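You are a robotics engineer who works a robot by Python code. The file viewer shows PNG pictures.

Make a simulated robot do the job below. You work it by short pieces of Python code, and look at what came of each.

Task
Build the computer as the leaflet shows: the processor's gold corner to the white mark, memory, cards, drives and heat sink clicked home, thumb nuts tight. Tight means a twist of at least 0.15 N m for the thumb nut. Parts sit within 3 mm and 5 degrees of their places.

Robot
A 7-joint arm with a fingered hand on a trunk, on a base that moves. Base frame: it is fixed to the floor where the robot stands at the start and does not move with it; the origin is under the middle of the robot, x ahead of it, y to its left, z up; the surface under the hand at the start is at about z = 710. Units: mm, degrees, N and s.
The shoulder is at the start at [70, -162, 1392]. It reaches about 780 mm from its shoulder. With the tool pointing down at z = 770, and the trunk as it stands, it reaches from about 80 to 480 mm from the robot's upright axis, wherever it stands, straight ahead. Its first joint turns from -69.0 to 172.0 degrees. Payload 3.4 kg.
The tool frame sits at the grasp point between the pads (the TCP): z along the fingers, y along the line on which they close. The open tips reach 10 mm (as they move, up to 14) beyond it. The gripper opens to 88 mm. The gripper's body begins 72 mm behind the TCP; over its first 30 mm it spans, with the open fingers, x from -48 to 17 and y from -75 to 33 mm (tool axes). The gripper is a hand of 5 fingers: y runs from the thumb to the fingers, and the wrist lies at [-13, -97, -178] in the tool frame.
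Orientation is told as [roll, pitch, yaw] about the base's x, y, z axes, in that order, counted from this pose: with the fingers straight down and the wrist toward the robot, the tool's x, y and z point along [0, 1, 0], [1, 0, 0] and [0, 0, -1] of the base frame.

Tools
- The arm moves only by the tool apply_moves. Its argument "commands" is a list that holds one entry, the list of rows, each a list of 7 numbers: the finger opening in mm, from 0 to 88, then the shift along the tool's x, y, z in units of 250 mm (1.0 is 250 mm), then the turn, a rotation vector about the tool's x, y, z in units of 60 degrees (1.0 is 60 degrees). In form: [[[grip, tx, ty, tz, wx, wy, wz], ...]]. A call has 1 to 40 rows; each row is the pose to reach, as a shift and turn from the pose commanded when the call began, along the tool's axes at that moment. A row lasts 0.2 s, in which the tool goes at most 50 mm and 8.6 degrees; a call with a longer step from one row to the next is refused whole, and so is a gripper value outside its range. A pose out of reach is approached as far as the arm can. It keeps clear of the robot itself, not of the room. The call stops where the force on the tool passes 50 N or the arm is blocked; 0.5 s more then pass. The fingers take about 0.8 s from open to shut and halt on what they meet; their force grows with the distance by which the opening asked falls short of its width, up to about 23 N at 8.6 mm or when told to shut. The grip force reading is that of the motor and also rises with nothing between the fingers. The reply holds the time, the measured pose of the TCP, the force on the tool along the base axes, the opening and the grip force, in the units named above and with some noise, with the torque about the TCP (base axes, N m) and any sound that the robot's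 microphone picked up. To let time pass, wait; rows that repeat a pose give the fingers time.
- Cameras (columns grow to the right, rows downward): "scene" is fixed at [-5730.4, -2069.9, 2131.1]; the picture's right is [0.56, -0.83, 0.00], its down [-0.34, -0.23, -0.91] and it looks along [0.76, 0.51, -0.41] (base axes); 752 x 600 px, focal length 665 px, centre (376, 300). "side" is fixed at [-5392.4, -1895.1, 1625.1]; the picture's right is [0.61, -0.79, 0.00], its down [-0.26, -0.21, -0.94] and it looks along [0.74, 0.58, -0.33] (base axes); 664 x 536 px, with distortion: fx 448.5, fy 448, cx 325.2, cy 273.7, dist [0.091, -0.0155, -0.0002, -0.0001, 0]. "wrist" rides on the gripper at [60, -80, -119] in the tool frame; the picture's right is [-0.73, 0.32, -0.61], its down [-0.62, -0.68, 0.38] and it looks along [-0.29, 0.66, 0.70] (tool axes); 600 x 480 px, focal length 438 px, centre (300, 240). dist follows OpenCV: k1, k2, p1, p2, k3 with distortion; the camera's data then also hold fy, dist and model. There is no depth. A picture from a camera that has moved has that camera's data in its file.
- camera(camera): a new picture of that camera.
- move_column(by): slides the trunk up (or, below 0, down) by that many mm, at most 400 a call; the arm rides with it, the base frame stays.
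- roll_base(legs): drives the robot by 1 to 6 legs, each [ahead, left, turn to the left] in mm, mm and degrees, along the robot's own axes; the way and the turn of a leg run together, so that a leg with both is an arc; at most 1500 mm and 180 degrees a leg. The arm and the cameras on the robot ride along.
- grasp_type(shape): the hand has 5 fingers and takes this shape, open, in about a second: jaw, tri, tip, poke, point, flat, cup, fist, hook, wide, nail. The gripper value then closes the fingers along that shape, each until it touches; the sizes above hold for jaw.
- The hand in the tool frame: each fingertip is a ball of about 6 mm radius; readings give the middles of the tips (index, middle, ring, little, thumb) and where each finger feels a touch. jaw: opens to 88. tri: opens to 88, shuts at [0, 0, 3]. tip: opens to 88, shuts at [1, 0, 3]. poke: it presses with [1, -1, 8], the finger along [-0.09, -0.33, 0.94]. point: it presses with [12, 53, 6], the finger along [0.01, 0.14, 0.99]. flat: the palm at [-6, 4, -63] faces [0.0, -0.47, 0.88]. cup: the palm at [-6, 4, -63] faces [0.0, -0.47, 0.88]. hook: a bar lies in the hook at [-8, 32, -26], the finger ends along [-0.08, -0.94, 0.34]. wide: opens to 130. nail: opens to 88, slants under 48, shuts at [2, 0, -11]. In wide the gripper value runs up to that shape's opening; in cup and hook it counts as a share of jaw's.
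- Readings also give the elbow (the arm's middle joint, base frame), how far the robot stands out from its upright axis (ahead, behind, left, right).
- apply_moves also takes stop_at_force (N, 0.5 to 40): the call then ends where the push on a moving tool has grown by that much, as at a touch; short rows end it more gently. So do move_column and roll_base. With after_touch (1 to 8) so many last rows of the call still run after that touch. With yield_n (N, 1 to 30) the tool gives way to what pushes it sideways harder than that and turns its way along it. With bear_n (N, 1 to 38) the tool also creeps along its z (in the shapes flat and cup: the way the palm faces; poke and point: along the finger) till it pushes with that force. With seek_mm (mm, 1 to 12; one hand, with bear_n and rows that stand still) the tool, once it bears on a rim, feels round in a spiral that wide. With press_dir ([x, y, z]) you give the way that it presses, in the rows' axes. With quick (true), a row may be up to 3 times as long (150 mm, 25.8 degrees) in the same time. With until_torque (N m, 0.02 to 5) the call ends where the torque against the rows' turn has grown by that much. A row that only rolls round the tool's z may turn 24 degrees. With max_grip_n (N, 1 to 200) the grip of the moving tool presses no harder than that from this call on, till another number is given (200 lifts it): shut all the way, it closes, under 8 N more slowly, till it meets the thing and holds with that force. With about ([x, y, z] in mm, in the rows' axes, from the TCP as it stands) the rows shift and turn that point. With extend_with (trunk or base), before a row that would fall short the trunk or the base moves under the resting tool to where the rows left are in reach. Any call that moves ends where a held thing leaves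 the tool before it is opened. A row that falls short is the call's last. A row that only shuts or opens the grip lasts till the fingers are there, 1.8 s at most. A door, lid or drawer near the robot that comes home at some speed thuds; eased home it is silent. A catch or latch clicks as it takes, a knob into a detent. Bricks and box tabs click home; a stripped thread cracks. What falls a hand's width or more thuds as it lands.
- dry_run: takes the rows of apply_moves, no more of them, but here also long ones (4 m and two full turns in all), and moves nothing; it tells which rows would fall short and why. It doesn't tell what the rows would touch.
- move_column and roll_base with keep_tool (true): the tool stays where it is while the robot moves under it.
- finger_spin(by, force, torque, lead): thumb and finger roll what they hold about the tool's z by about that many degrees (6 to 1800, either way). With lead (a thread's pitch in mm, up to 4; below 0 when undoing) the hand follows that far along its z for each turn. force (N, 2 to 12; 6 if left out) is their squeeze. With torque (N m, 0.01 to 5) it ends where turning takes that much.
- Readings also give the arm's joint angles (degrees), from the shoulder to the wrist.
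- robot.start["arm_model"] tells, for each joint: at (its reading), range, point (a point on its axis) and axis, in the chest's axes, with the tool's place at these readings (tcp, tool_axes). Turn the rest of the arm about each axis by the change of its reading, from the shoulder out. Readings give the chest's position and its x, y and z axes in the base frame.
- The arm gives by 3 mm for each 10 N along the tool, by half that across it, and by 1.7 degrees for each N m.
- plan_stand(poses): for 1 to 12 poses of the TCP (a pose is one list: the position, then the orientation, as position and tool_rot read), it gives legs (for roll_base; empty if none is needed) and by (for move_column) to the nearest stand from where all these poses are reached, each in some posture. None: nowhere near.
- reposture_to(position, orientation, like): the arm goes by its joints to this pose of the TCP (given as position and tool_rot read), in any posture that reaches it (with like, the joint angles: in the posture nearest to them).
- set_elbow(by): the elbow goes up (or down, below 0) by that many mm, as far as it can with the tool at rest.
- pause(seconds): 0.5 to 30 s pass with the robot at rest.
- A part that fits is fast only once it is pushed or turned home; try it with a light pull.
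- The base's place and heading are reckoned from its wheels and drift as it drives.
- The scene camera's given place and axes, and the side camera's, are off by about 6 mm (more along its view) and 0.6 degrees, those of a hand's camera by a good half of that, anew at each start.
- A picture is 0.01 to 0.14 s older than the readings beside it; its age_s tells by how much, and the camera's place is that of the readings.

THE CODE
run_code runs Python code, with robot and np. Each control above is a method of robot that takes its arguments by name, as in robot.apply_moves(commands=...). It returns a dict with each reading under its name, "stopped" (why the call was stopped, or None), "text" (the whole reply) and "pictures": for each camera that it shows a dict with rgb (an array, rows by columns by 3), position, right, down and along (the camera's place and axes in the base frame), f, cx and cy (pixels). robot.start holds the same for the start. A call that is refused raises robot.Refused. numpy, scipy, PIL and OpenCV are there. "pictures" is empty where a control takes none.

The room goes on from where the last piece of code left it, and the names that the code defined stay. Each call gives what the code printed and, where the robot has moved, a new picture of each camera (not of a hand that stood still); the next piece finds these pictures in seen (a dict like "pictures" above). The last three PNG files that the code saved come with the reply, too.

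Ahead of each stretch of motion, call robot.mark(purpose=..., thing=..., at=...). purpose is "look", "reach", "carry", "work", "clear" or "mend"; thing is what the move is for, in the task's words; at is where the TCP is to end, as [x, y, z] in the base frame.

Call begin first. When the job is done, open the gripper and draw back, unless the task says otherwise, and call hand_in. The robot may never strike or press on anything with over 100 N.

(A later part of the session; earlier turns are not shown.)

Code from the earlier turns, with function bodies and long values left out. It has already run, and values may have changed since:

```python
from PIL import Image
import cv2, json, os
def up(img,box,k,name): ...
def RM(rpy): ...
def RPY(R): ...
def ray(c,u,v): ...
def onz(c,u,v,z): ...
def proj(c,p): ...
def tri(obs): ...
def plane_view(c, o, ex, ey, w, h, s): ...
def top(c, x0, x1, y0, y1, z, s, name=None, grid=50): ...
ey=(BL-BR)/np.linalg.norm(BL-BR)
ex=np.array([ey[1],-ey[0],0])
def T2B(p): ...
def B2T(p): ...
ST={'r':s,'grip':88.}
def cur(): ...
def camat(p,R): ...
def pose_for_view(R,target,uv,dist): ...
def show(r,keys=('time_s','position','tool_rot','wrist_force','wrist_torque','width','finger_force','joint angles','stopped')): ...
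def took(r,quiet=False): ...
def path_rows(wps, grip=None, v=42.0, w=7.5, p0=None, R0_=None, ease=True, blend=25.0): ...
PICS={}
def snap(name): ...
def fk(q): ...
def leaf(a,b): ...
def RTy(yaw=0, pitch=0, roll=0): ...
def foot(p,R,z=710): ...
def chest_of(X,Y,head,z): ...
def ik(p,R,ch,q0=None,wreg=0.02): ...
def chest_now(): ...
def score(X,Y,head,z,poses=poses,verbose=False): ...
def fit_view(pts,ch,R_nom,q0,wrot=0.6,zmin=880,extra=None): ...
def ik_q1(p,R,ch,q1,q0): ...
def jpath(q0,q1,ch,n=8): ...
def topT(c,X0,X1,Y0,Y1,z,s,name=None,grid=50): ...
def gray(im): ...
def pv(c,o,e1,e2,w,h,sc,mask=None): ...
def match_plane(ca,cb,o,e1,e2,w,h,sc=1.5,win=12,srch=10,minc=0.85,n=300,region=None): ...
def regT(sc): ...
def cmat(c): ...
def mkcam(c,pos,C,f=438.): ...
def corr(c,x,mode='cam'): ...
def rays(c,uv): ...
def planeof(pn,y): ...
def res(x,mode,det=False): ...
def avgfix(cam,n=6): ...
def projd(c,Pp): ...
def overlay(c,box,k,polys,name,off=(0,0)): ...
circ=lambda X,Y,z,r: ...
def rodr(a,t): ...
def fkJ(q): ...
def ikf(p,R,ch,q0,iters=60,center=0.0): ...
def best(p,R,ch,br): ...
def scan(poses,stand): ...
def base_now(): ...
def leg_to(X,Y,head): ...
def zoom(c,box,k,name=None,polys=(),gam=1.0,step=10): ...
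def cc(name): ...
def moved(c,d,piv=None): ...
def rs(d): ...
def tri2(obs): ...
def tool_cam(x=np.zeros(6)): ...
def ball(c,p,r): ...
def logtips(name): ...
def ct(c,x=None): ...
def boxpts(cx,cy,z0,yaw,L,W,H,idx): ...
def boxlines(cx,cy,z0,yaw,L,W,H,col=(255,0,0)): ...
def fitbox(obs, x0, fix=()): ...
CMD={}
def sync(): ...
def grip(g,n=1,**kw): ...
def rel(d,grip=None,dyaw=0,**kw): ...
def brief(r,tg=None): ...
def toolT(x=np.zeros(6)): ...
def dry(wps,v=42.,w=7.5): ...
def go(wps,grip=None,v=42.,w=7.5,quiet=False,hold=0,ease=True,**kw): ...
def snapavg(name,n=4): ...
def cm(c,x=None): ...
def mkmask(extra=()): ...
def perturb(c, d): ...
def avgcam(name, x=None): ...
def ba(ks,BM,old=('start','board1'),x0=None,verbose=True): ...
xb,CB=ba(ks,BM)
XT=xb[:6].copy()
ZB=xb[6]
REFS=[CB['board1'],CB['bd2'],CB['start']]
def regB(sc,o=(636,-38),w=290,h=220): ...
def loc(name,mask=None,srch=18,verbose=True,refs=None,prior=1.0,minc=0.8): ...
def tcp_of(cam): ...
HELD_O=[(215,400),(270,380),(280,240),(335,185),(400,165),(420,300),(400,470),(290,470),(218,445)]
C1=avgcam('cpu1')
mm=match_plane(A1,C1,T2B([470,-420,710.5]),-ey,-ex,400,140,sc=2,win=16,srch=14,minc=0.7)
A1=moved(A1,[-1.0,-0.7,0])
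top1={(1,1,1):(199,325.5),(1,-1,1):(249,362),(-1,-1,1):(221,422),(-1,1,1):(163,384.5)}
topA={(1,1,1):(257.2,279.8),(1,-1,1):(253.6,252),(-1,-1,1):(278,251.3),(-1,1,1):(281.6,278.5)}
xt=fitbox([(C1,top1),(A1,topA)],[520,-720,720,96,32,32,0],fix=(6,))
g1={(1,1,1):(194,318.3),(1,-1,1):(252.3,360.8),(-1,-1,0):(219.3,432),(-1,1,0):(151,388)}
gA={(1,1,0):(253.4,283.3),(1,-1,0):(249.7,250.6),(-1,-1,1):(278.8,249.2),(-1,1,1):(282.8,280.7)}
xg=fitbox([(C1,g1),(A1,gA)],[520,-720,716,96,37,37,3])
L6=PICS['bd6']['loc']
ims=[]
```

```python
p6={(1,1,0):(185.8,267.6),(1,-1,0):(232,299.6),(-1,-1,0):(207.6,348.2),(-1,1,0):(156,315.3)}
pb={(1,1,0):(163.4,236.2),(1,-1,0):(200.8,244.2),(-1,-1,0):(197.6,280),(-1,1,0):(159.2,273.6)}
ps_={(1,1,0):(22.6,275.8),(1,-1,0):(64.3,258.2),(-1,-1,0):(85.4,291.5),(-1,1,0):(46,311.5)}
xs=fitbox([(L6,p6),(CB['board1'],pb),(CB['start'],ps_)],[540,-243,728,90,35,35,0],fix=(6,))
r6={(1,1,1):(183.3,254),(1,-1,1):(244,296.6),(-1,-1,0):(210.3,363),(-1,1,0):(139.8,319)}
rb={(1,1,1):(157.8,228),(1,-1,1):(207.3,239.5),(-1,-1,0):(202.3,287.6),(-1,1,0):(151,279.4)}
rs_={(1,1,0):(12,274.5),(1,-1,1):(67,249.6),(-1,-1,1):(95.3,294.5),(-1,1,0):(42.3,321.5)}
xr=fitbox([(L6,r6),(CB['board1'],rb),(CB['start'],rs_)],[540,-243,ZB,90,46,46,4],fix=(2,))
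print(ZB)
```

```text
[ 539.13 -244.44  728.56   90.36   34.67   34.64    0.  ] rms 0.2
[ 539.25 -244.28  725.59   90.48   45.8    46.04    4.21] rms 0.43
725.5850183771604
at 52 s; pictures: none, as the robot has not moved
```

```python
def tcp_est(name): return tcp_of(avgcam(name))
p,R=tcp_est('cpu1'); print(B2T(p).round(2),B2T(CMD['p']).round(2))
def goto_rel(name_or_pose,target,R=None,**kw):
    # move so that the TCP, now at the estimated pose, ends at target (table coords)
    p,Rn=tcp_est(name_or_pose) if isinstance(name_or_pose,str) else name_or_pose
    Rt=CMD['R'] if R is None else R@Rn.T@CMD['R']
    return go([(CMD['p']+T2B(target)-p,Rt)],**kw)
goto_rel('cpu1',[522.2,-718.8,741],RTy(95.5),grip=48,v=25,hold=1)
c=snapavg('cpu2'); C2=avgcam('cpu2'); print(B2T(tcp_est('cpu2')[0]).round(2),c['tips'][[0,1,4]])
zoom(C2,(190,240,360,420),6,'a.png',gam=0.7,polys=boxlines(*xg)+boxlines(*xt,(0,0,255)))
```

```text
[ 519.33 -718.69  797.15] [ 520. -720.  800.]
t=53.3 T=[524.1, -720.8, 738.9] rot=[0.1, 0.3, 95.9] F=[-0.1, -0.5, -0.1] M=[0.0, -0.01, -0.04] w=47.3 ff=0.2 q=[86, 109, -145, 101, 147, -31, -120] err=[1.2, -0.7, -4.9]
[ 524.93 -719.58  739.81] [[  8.1  30.5   3.6]
 [ -7.1  29.6   2.5]
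 [ -0.3 -30.1   2.1]]
at 53 s; pictures: scene, wrist, side, a.png
```

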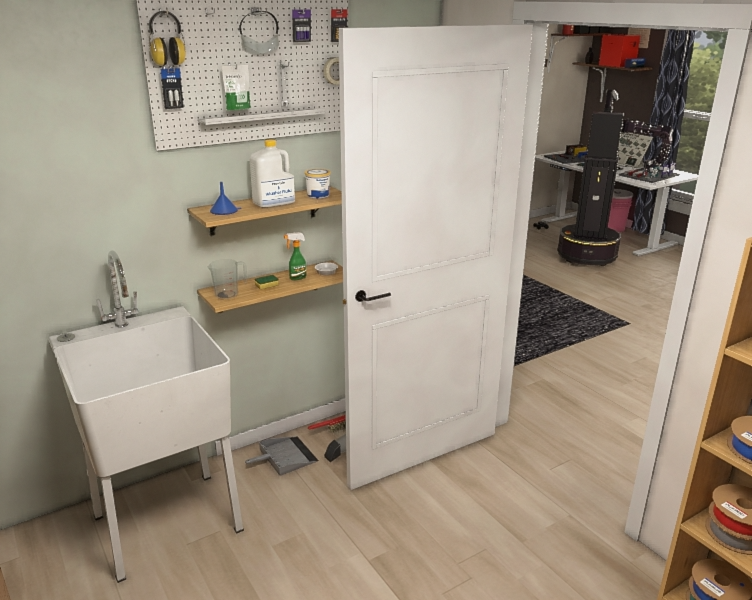

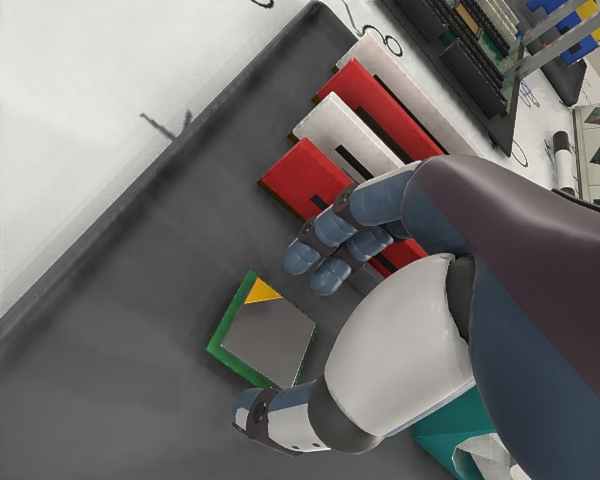

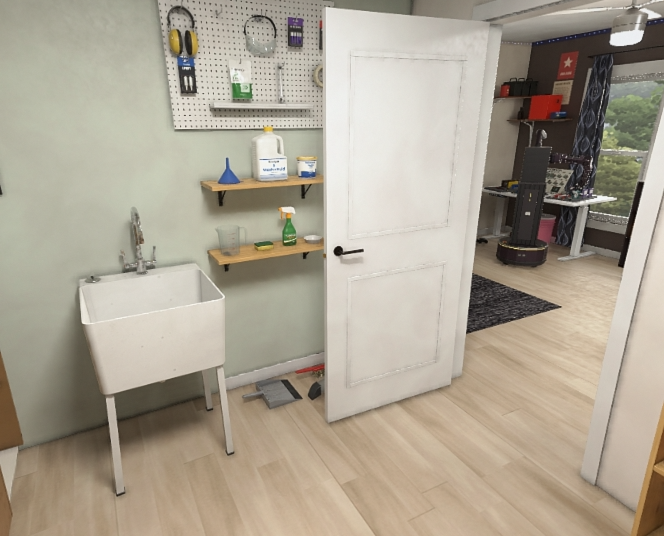

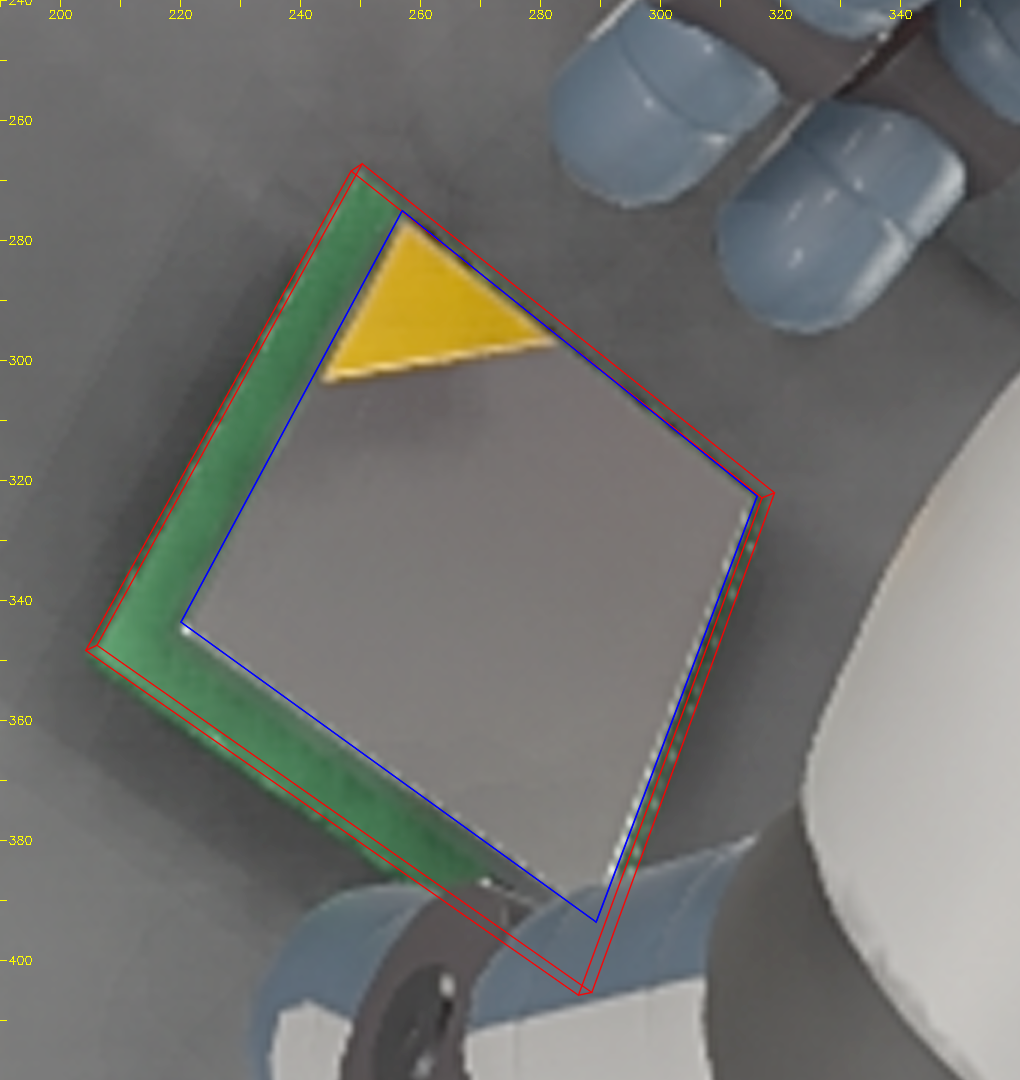

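```python
goto_rel('cpu2',[522.2,-719.2,730.8],RTy(95.5),grip=46,v=6,stop_at_force=3,hold=1)
c=snapavg('cpu3'); C3=avgcam('cpu3'); print(B2T(tcp_est('cpu3')[0]).round(2),c['tips'][[0,1,4]])
zoom(C3,(190,240,360,420),6,'a.png',gam=0.7,polys=boxlines(*xg)+boxlines(*xt,(0,0,255)))
```

```text
t=54.4 T=[522.5, -720.0, 731.3] rot=[-0.1, -0.1, 95.4] F=[-0.3, 0.7, 0.9] M=[-0.01, 0.02, 0.02] w=46.6 ff=0.0 q=[82, 105, -148, 100, 162, -28, -133] err=[2.3, -0.3, -3.5]
[ 522.85 -719.62  732.42] [[  6.7  28.    4.2]
 [ -6.9  28.8   2.4]
 [ -0.3 -30.1   2.1]]
at 54 s; pictures: scene, wrist, side, a.png
```

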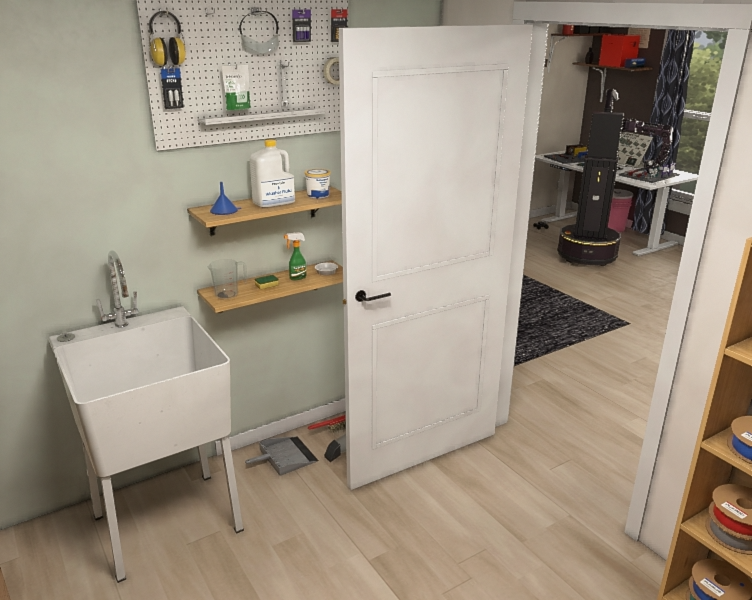

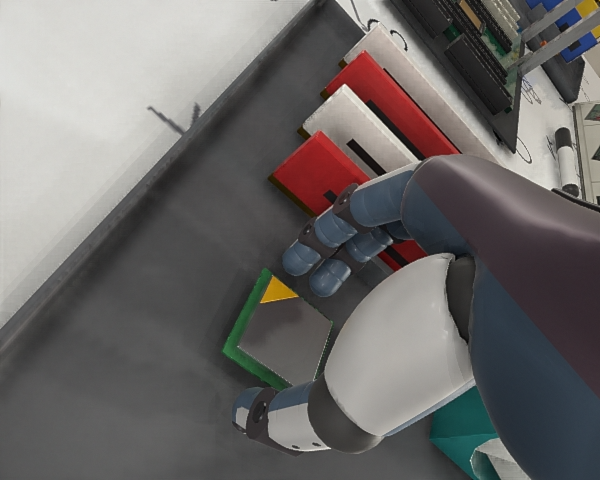

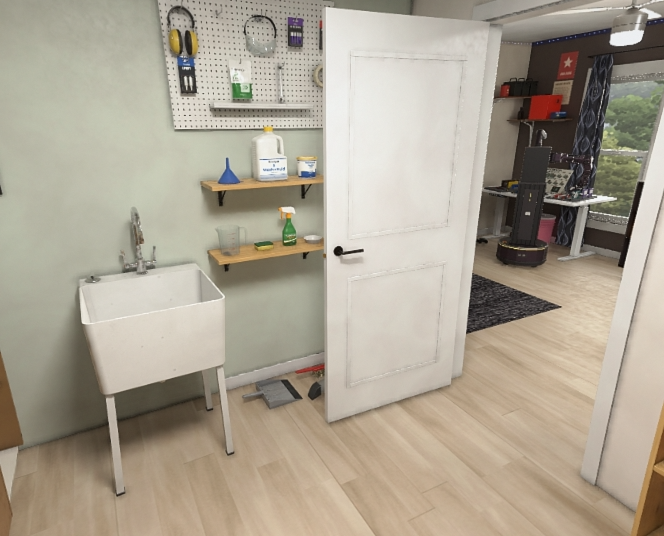

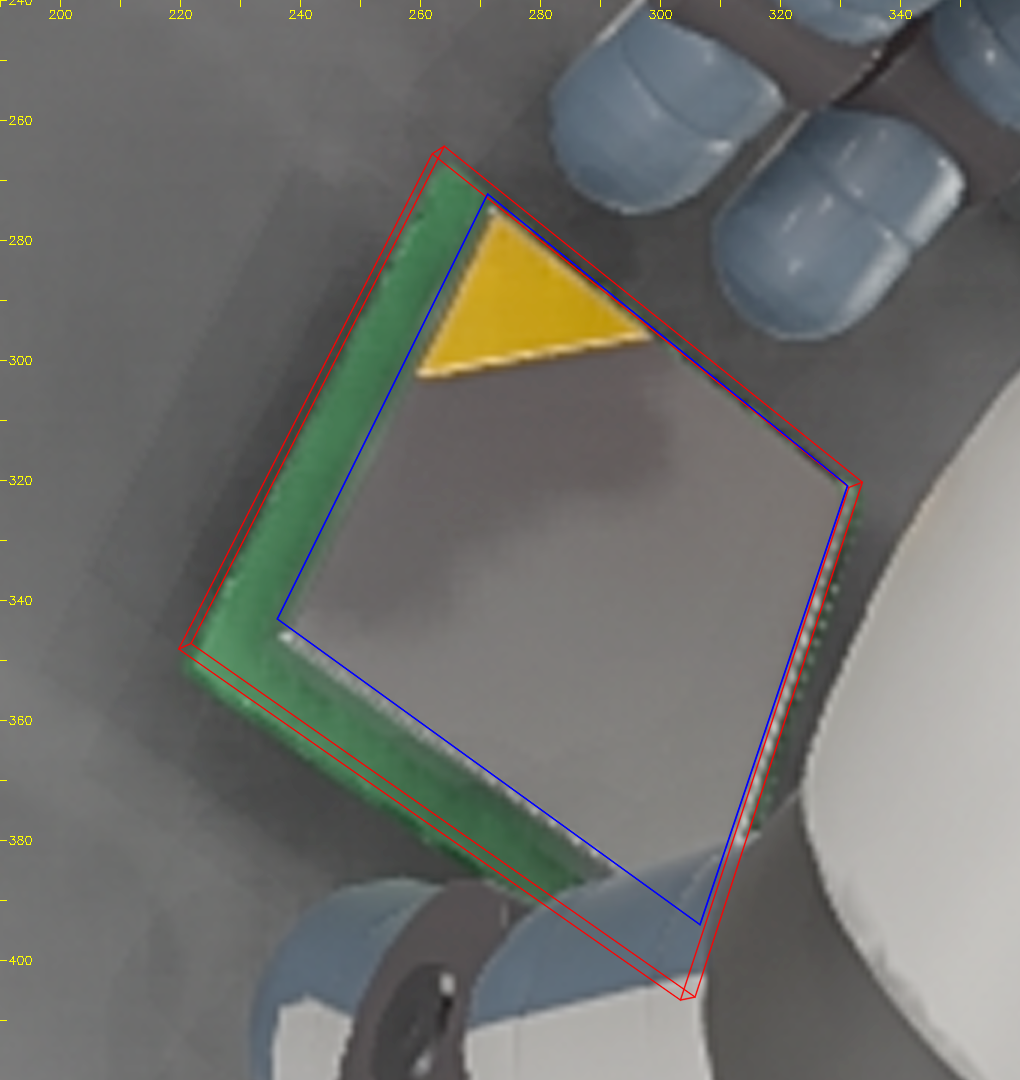

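```python
top3={(1,1,1):(272.2,274),(1,-1,1):(331.8,322.3),(-1,1,1):(236.6,346.4)}
g3={(1,1,1):(263.5,266.3),(1,-1,1):(334.6,321.8),(-1,1,0):(220.2,351)}
fitbox([(toolT(XT),top3)],[0,0,-2,0,31.5,31.5,0],fix=(4,5,6))
fitbox([(toolT(XT),g3)],[0,0,-6,0,37.3,37.3,1.5],fix=(4,5,6))
C3['mask']=C2['mask']=mkmask([HELD_O])
for a,b in((C1,C2),(C1,C3)):
    mm=match_plane(a,b,T2B([470,-420,710.5]),-ey,-ex,400,140,sc=2,win=16,srch=14,minc=0.85)
    print([(B2T(m[2]).round()[:2].tolist(),B2T(m[3]-m[2]).round(1)[:2].tolist()) for m in mm[:8]])
```

```text
[-0.29  0.24 -2.66  0.21 31.5  31.5   0.  ] rms 0.25
[ 0.46 -0.06 -7.78  0.53 37.3  37.3   1.5 ] rms 0.47
[([428.0, -670.0], [0.8, -0.4]), ([444.0, -670.0], [0.1, -0.5]), ([437.0, -668.0], [0.3, -0.4]), ([443.0, -660.0], [0.5, -0.3]), ([449.0, -472.0], [1.0, 2.4])]
[([428.0, -670.0], [0.6, -0.3]), ([444.0, -670.0], [0.4, -0.4]), ([438.0, -648.0], [0.4, 0.0]), ([437.0, -668.0], [0.5, -0.3]), ([443.0, -660.0], [0.6, -0.3]), ([453.0, -494.0], [1.3, 4.8])]
at 54 s; pictures: none, as the robot has not moved
```

```python
rel([0,0,-1.8],grip=46,v=3,hold=1)
r=grip(0,n=2,max_grip_n=7); print(r['fingertips'])
c=snapavg('cpu4')
zoom(c,(190,240,360,420),6,'a.png',gam=0.7)
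```

```text
t=55.0 T=[522.7, -719.5, 730.8] rot=[-0.1, -0.1, 95.4] F=[0.5, 0.6, 1.0] M=[0.0, -0.01, 0.0] w=46.6 ff=0.0 q=[82, 104, -148, 100, 164, -28, -134] err=[2.5, 0.3, -2.2]
t=56.3 T=[523.2, -719.4, 732.2] rot=[-0.1, -0.1, 95.4] F=[0.0, 0.2, 3.3] M=[0.04, -0.04, 0.04] w=31.6 ff=5.0 q=[82, 104, -147, 100, 163, -28, -134]
   | mean force: [-0.03, -0.24, 1.15]
   | touch: [[6.5, 18.4, 5.9], [-7.2, 18.7, 6.2], -, -, [-1.0, -18.2, 5.1]]
[[7.1, 19.6, 2.6], [-7.0, 20.7, 2.4], [-21.2, -6.0, -49.5], [-30.0, -6.9, -55.5], [0.1, -20.8, 2.2]]
at 56 s; pictures: scene, wrist, side, a.png
```

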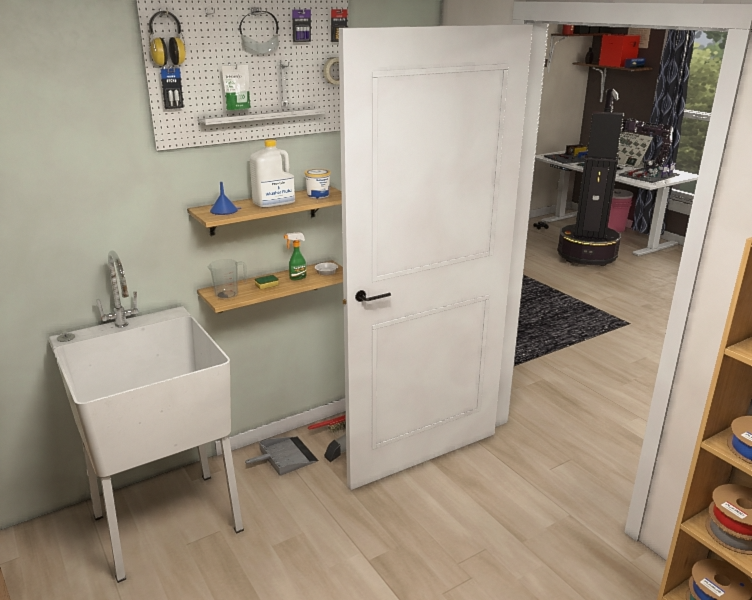

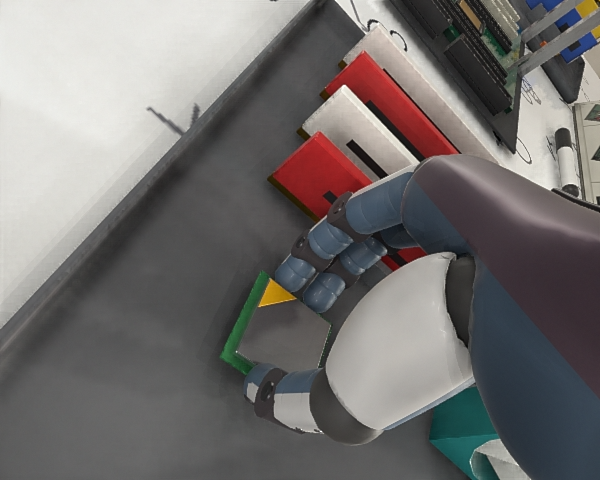

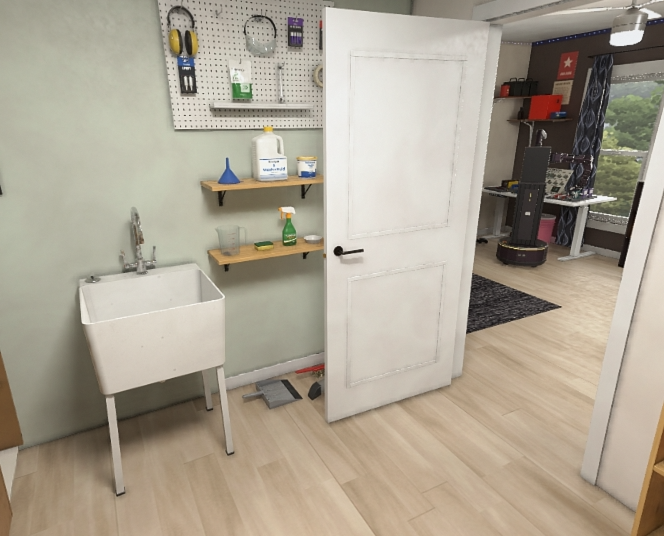

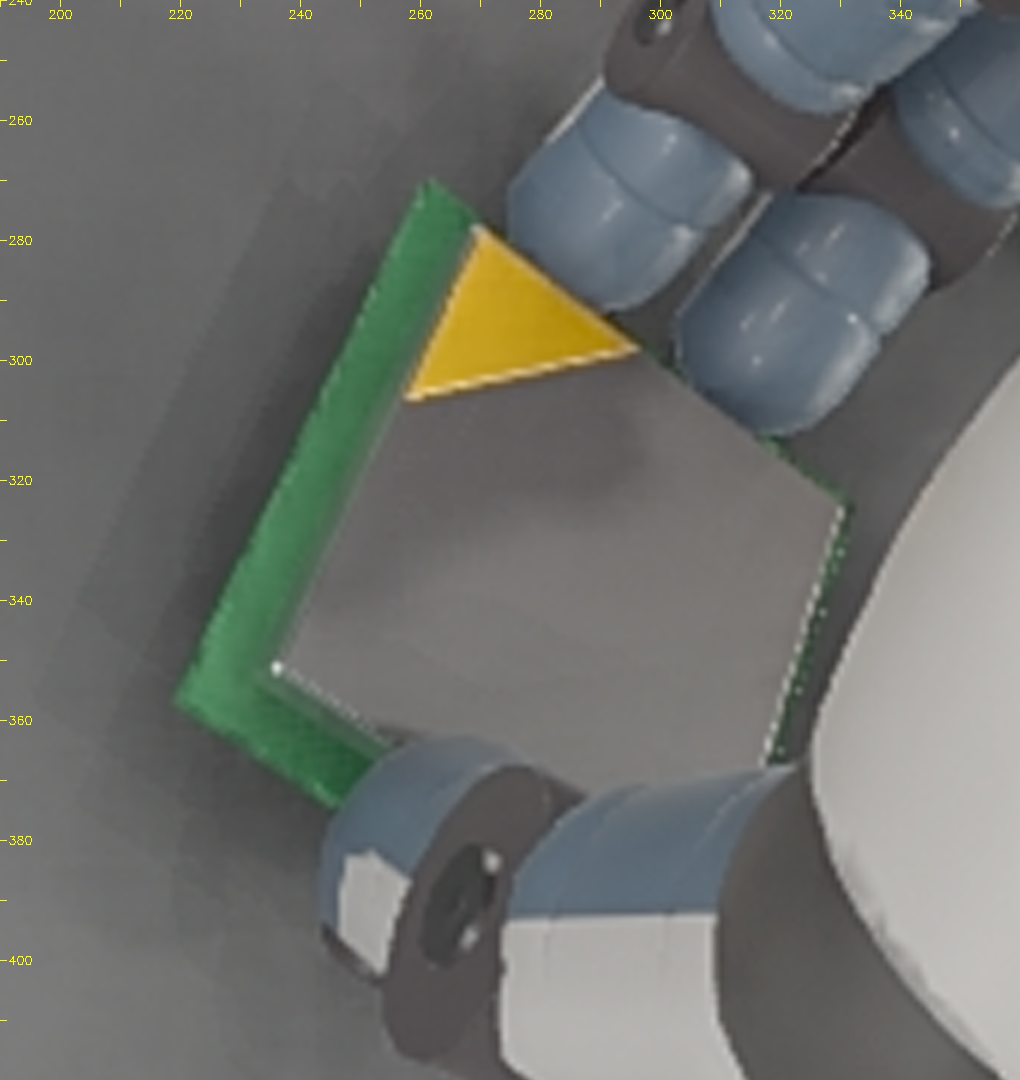

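```python
def selfmotion(q,ch,sign,n=14,step=12):
    q=np.array(q,float); t0,R0q,_,_=fkJ(q); prev=None
    for i in range(n):
        t,Rq,pts,J=fkJ(q); nv=np.linalg.svd(J)[2][-1]
        if prev is None:
            dz=fkJ(q+nv)[2][3][2]-pts[3][2]; nv=nv*np.sign(dz)*sign
        elif nv@prev<0: nv=-nv
        prev=nv; q=q+nv*step
        for k in range(4):
            t,Rq,pts,J=fkJ(q); e=np.r_[t0-t,cv2.Rodrigues(R0q@Rq.T)[0].ravel()*200]; q=q+np.degrees(np.linalg.pinv(J)@e)
        print(q.round().astype(int),B2T(ch[0]+ch[1]@fkJ(q)[2][3]).round())
ch=chest_now(); print(B2T(ST['r']['elbow']))
selfmotion(ST['r']['joint angles'],ch,-1,n=14); print(); selfmotion(ST['r']['joint angles'],ch,1,n=12,step=20)
```

```text
[ 445.98349331 -867.00840463 1151.        ]
[  87  107 -150  100  156  -29 -127] [ 435. -872. 1143.]
[  92  110 -151  100  147  -31 -121] [ 422. -877. 1135.]
[  97  113 -152  100  139  -33 -115] [ 409. -882. 1126.]
[ 101  116 -152  100  131  -36 -109] [ 393. -886. 1114.]
[ 106  120 -151  100  124  -41 -104] [ 376. -888. 1100.]
[ 110  125 -150  100  116  -46 -100] [ 358. -888. 1083.]
[ 115  129 -148  100  109  -52  -96] [ 340. -885. 1063.]
[ 120  134 -146  100  103  -58  -94] [ 323. -878. 1040.]
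[ 125  140 -143  100   97  -65  -92] [ 307. -867. 1016.]
[ 130  144 -140  100   92  -73  -92] [ 295. -853.  992.]
[ 135  149 -136  100   87  -80  -92] [ 286. -835.  968.]
[ 140  154 -132  100   82  -88  -92] [ 281. -814.  945.]
[ 145  158 -128  100   77  -95  -94] [ 280. -791.  925.]
[ 151  161 -124  100   71 -102  -96] [ 282. -767.  906.]

[  71  101 -141  100  175  -27 -144] [ 461. -859. 1156.]
[  59   99 -132  100  185  -27 -151] [ 473. -851. 1161.]
[  46   98 -122  100  192  -27 -158] [ 482. -844. 1164.]
[  32   97 -110  100  198  -28 -162] [ 490. -839. 1166.]
[  18   96  -97  100  203  -29 -166] [ 496. -834. 1168.]
[   3   96  -84  100  207  -29 -170] [ 502. -829. 1169.]
[ -11   97  -72  100  211  -30 -173] [ 508. -824. 1170.]
[ -26   97  -59  100  216  -32 -177] [ 515. -817. 1171.]
[ -40   99  -48  100  222  -33 -181] [ 523. -808. 1172.]
[ -54  102  -38  100  229  -37 -186] [ 535. -795. 1172.]
[ -67  106  -31  100  238  -42 -192] [ 552. -774. 1170.]
[ -78  113  -28  100  248  -50 -198] [ 571. -743. 1162.]
at 56 s; pictures: none, as the robot has not moved
```

```python
robot.mark(purpose='mend',thing='processor',at=T2B([522.5,-719.5,728.5]).tolist())
grip(44)
z0=ST['r']['position'][2]; cz=ST['r']['chest position'][2]
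r=took(robot.move_column(by=-2.5),True); brief(r); print(r['chest position'][2]-cz); CMD['p']=CMD['p']+[0,0,-2.5]
c=snapavg('cpu5')
zoom(c,(190,240,360,420),6,'a.png',gam=0.7)
```

```text
t=57.7 T=[521.3, -719.7, 730.6] rot=[-0.1, -0.1, 95.4] F=[-0.4, 0.8, 0.6] M=[0.0, -0.01, 0.01] w=44.4 ff=0.0 q=[82, 104, -148, 100, 164, -28, -134]
   | mean force: [0.14, 0.05, 1.45]
t=58.3 T=[522.0, -720.5, 728.4] rot=[-0.1, -0.1, 95.4] F=[0.2, -0.1, 0.2] M=[0.0, 0.02, -0.02] w=44.4 ff=0.1 q=[82, 104, -147, 100, 164, -28, -134]
-3.1000000000001364
at 58 s; pictures: scene, wrist, side, a.png
```

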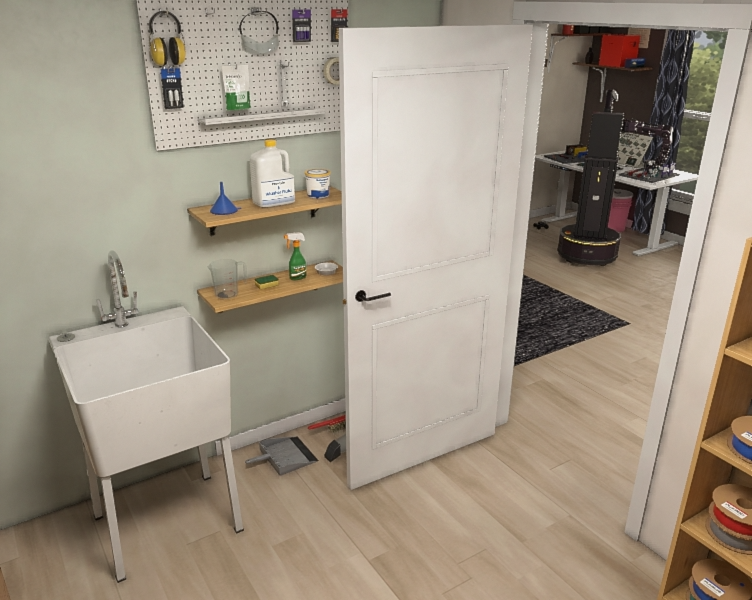

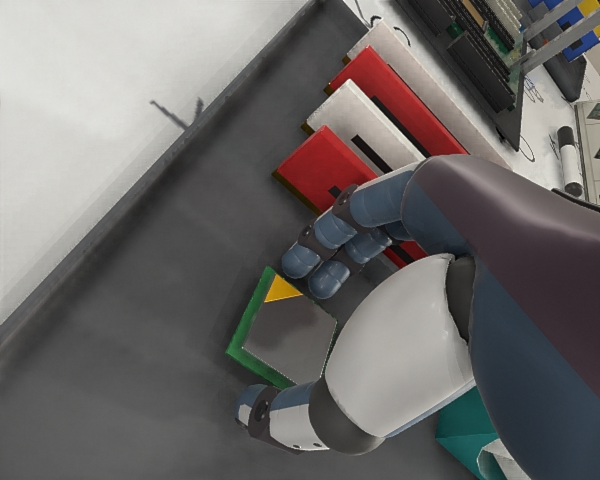

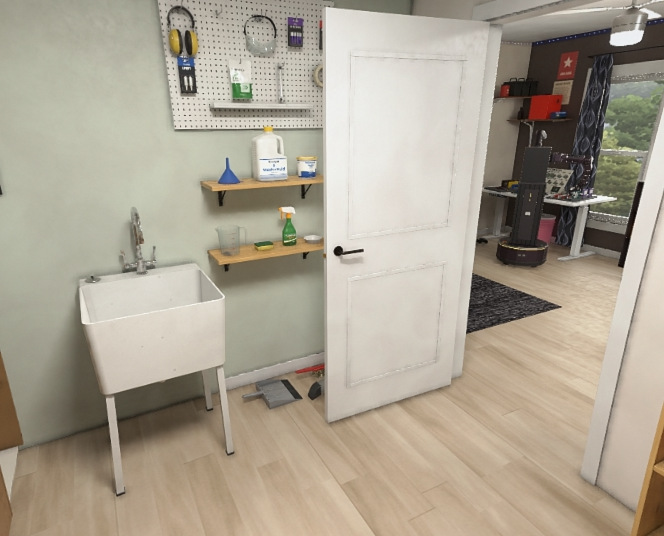

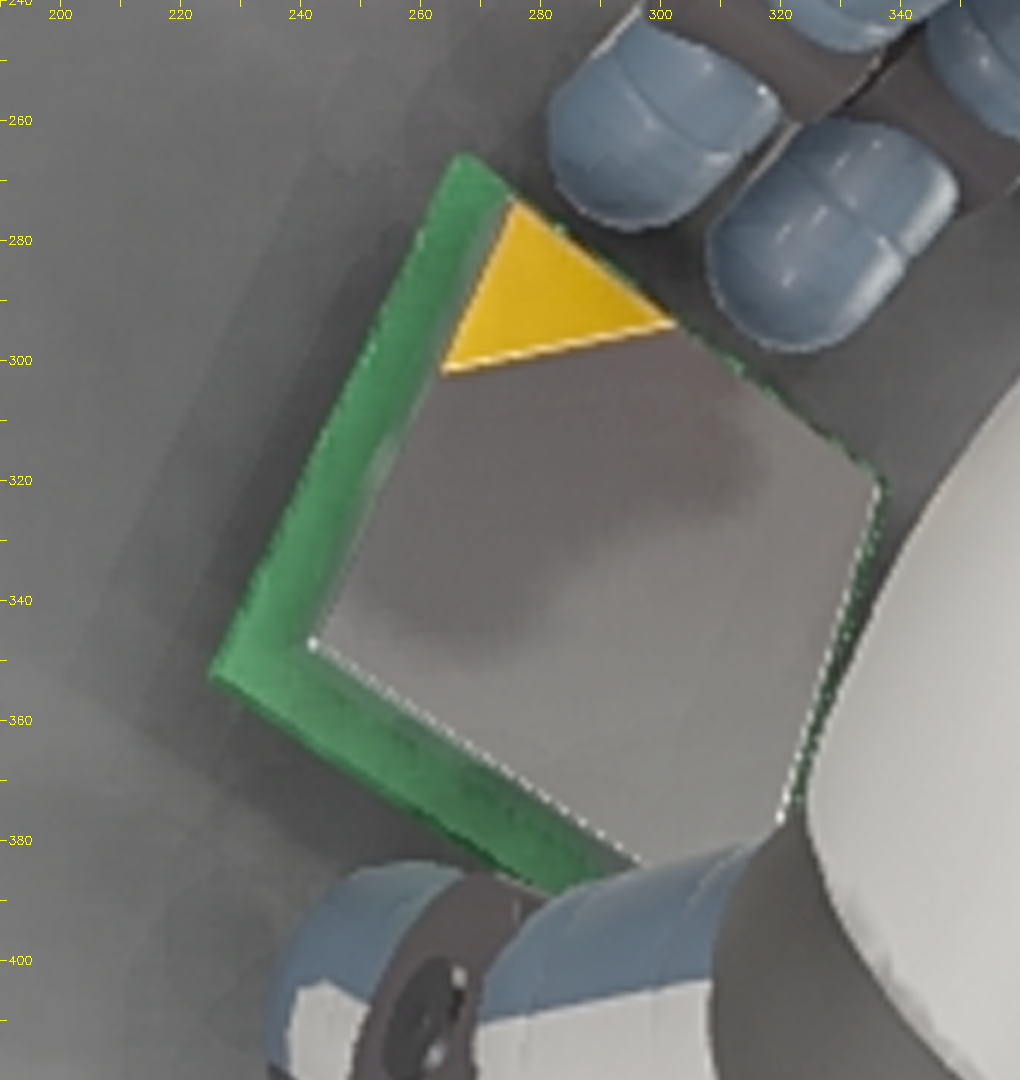

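```python
robot.mark(purpose='reach',thing='processor',at=T2B([522.5,-719.5,728.5]).tolist())
r=grip(0,n=2,max_grip_n=6); print(r['fingertips'])
c=snapavg('cpu6')
zoom(c,(190,240,360,420),6,'a.png',gam=0.7)
```

```text
t=59.8 T=[521.8, -720.5, 728.6] rot=[-0.1, -0.1, 95.4] F=[-0.6, -0.1, 0.4] M=[0.01, -0.01, -0.03] w=31.9 ff=5.5 q=[82, 104, -147, 100, 164, -28, -134]
   | mean force: [0.03, -0.11, 0.06]
   | touch: [[7.1, 18.0, 2.3], [-7.1, 18.4, 3.2], -, -, [-0.5, -18.5, 2.4]]
[[7.6, 22.3, 3.1], [-6.9, 22.5, 3.7], [-21.6, -7.8, -50.5], [-29.9, -6.0, -56.4], [-0.1, -23.8, 3.2]]
at 60 s; pictures: scene, wrist, side, a.png
```

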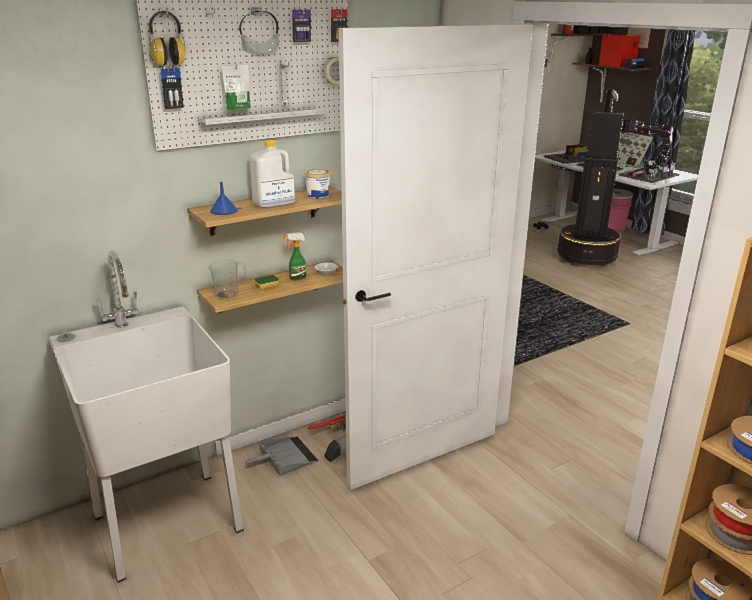

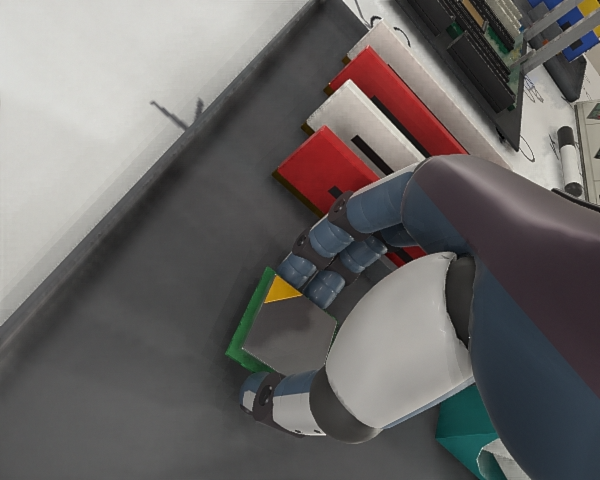

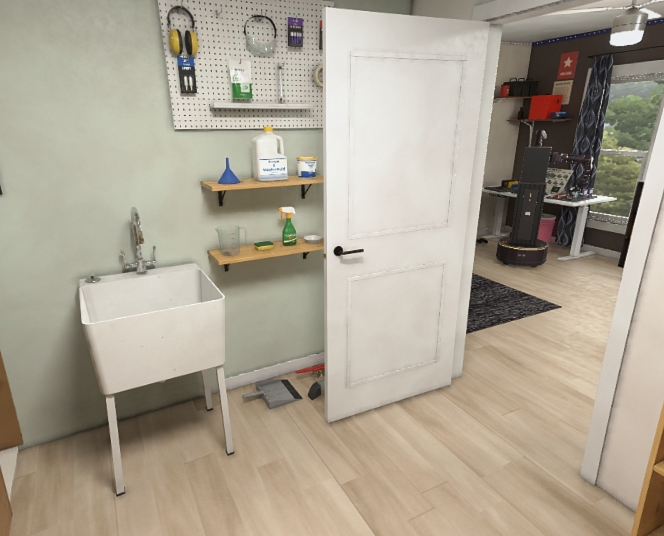

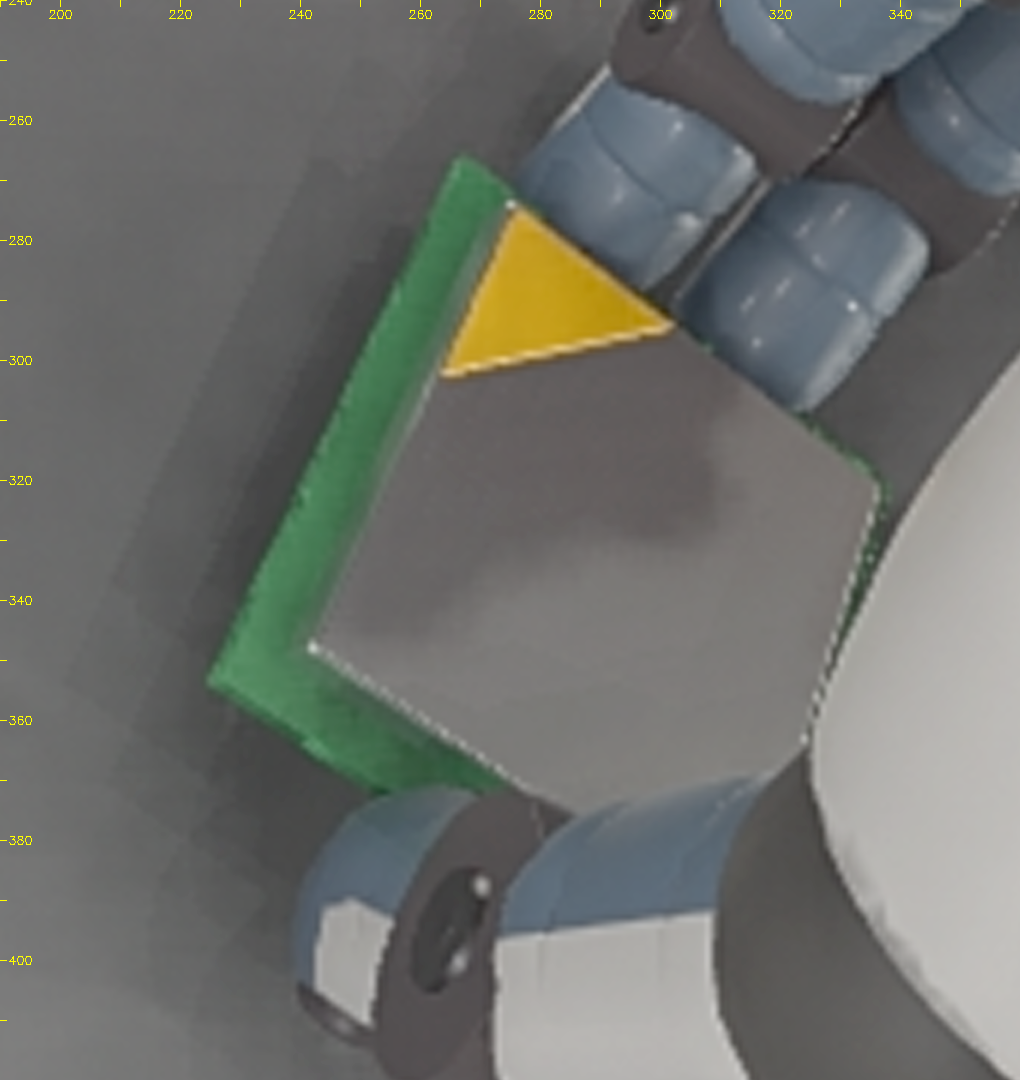

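```python
p=CMD['p'].copy()
robot.mark(purpose='carry',thing='processor',at=T2B([539,-244,738]).tolist())
wps=[(p+[0,0,20],None),(T2B([522,-700,795]),RTy(95)),(T2B([539,-290,800]),RTy(91.5)),(T2B([539,-245,775]),RTy(91.5))]
go(wps,v=36,hold=2)
c=snapavg('cpu7'); HELD_C=[(218,355),(262,260),(290,225),(335,185),(400,165),(420,300),(400,455),(300,450),(232,415),(232,385)]
L=loc('cpu7',mkmask([HELD_C]))
zoom(L,(170,240,360,420),6,'a.png',gam=0.7,polys=boxlines(*xs,(0,255,255))+boxlines(*xr,(255,255,0)))
```

```text
t=60.9 T=[522.1, -715.6, 756.6] rot=[-0.1, -0.2, 95.4] F=[0.4, 0.2, 0.4] M=[0.02, -0.04, 0.01] w=15.5 ff=0.1 q=[75, 109, -136, 105, 154, -29, -124] err=[0.0, 0.0, 0.0]
   | stopped in row 3: the held thing left the tool; the commanded pose is now the measured one
loc cpu7 n 9 / 9 d [-0.79 -0.98  0.01 -0.06 -0.01 -0.07] res 0.19
at 61 s; pictures: scene, wrist, side, a.png
```

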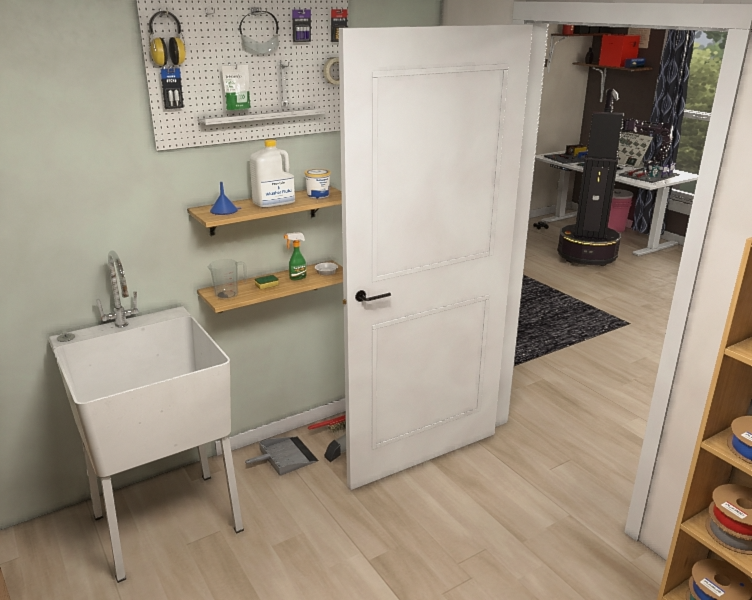

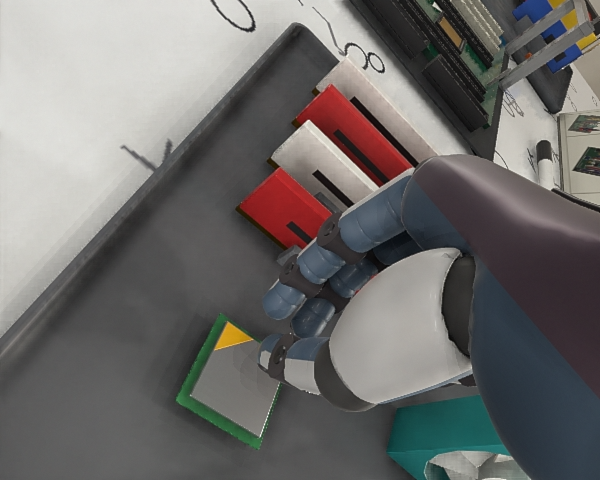

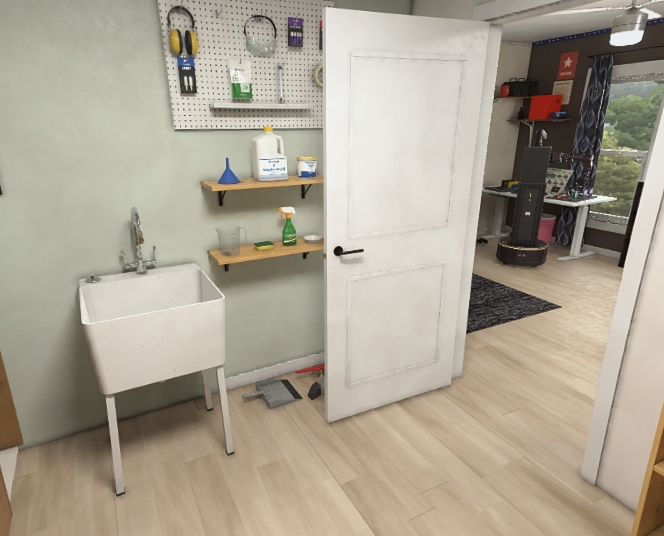

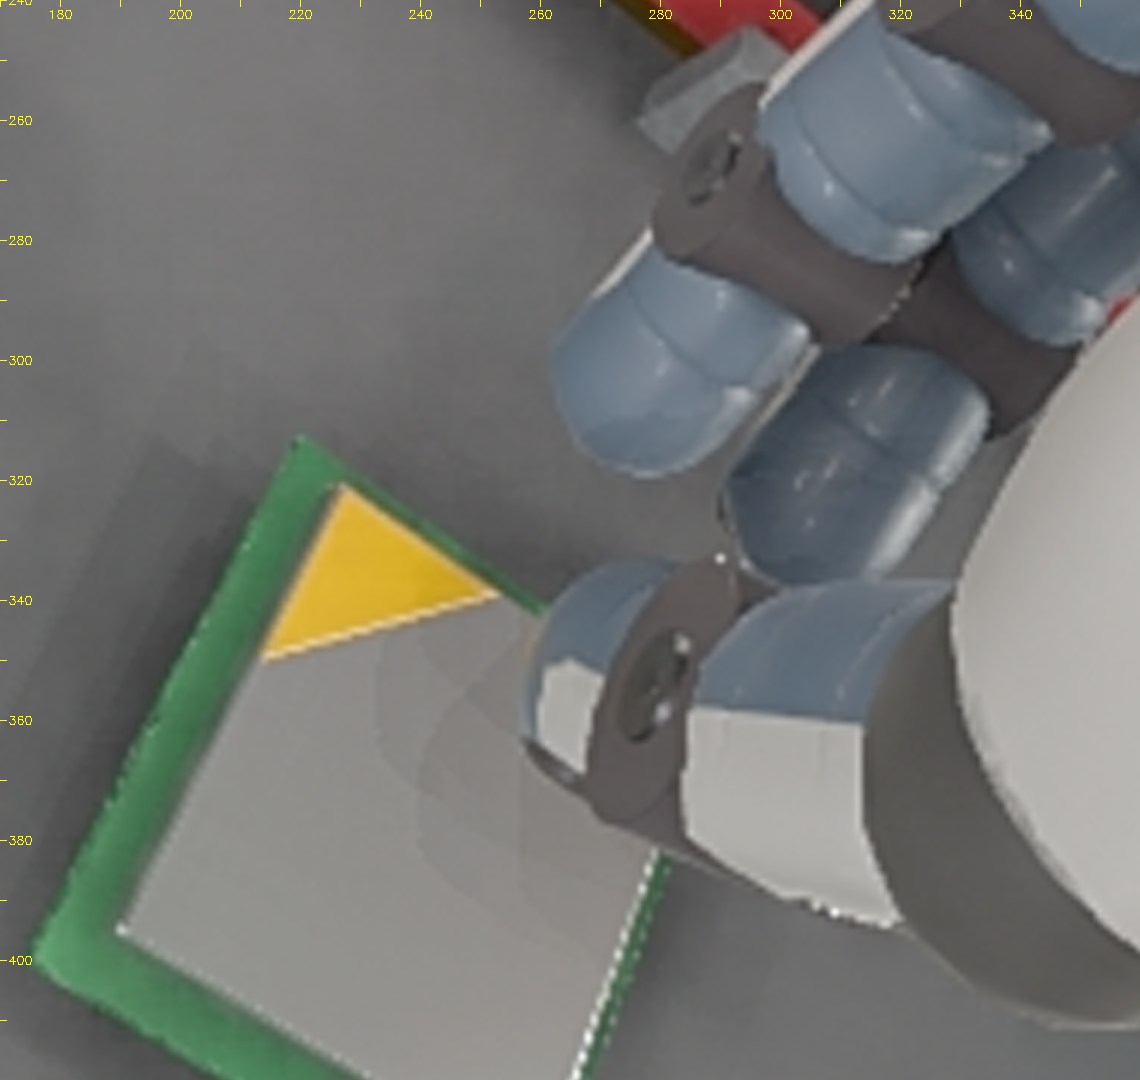

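```python
C7=avgcam('cpu7')
zoom(C7,(150,290,320,470),6,'a.png',gam=0.6,polys=boxlines(*xg)+boxlines(*xt,(0,0,255)))
print(ST['r']['text'])
```

```text
time_s: 60.9
position: [193.9, -864.3, 756.6]
tool_rot: [-0.1, -0.2, 71.9]
wrist_force: [0.4, 0.0, 0.4]
wrist_torque: [0.0, -0.04, 0.01]
width: 15.5
finger_force: 0.1
shape: tri
fingertips: [[6.6, 12.6, 3.0], [-7.2, 13.8, 3.4], [-21.1, -5.7, -46.9], [-30.9, -7.3, -51.9], [-0.3, -14.0, 2.3]]
joint angles: [75.0, 108.6, -136.2, 104.8, 153.5, -28.6, -123.7]
elbow: [44.5, -975.6, 1164.3]
joints allow a turn about the tool's z of: [50.0, -170.0]
trunk travel left (down, up): [-647.0, 293.0]
robot x, y, heading: [-76.7, -533.1, 16.8]
stands out: [261.0, 261.0, 261.0, 545.0]
chest position: [-75.3, -534.5, 1163.5]
chest axes: [[0.957, 0.29, 0.0007], [-0.29, 0.957, 0.0035], [0.0004, -0.0036, 1.0]]
stopped in row 3: the held thing left the tool; the commanded pose is now the measured one
at 61 s; pictures: a.png
```

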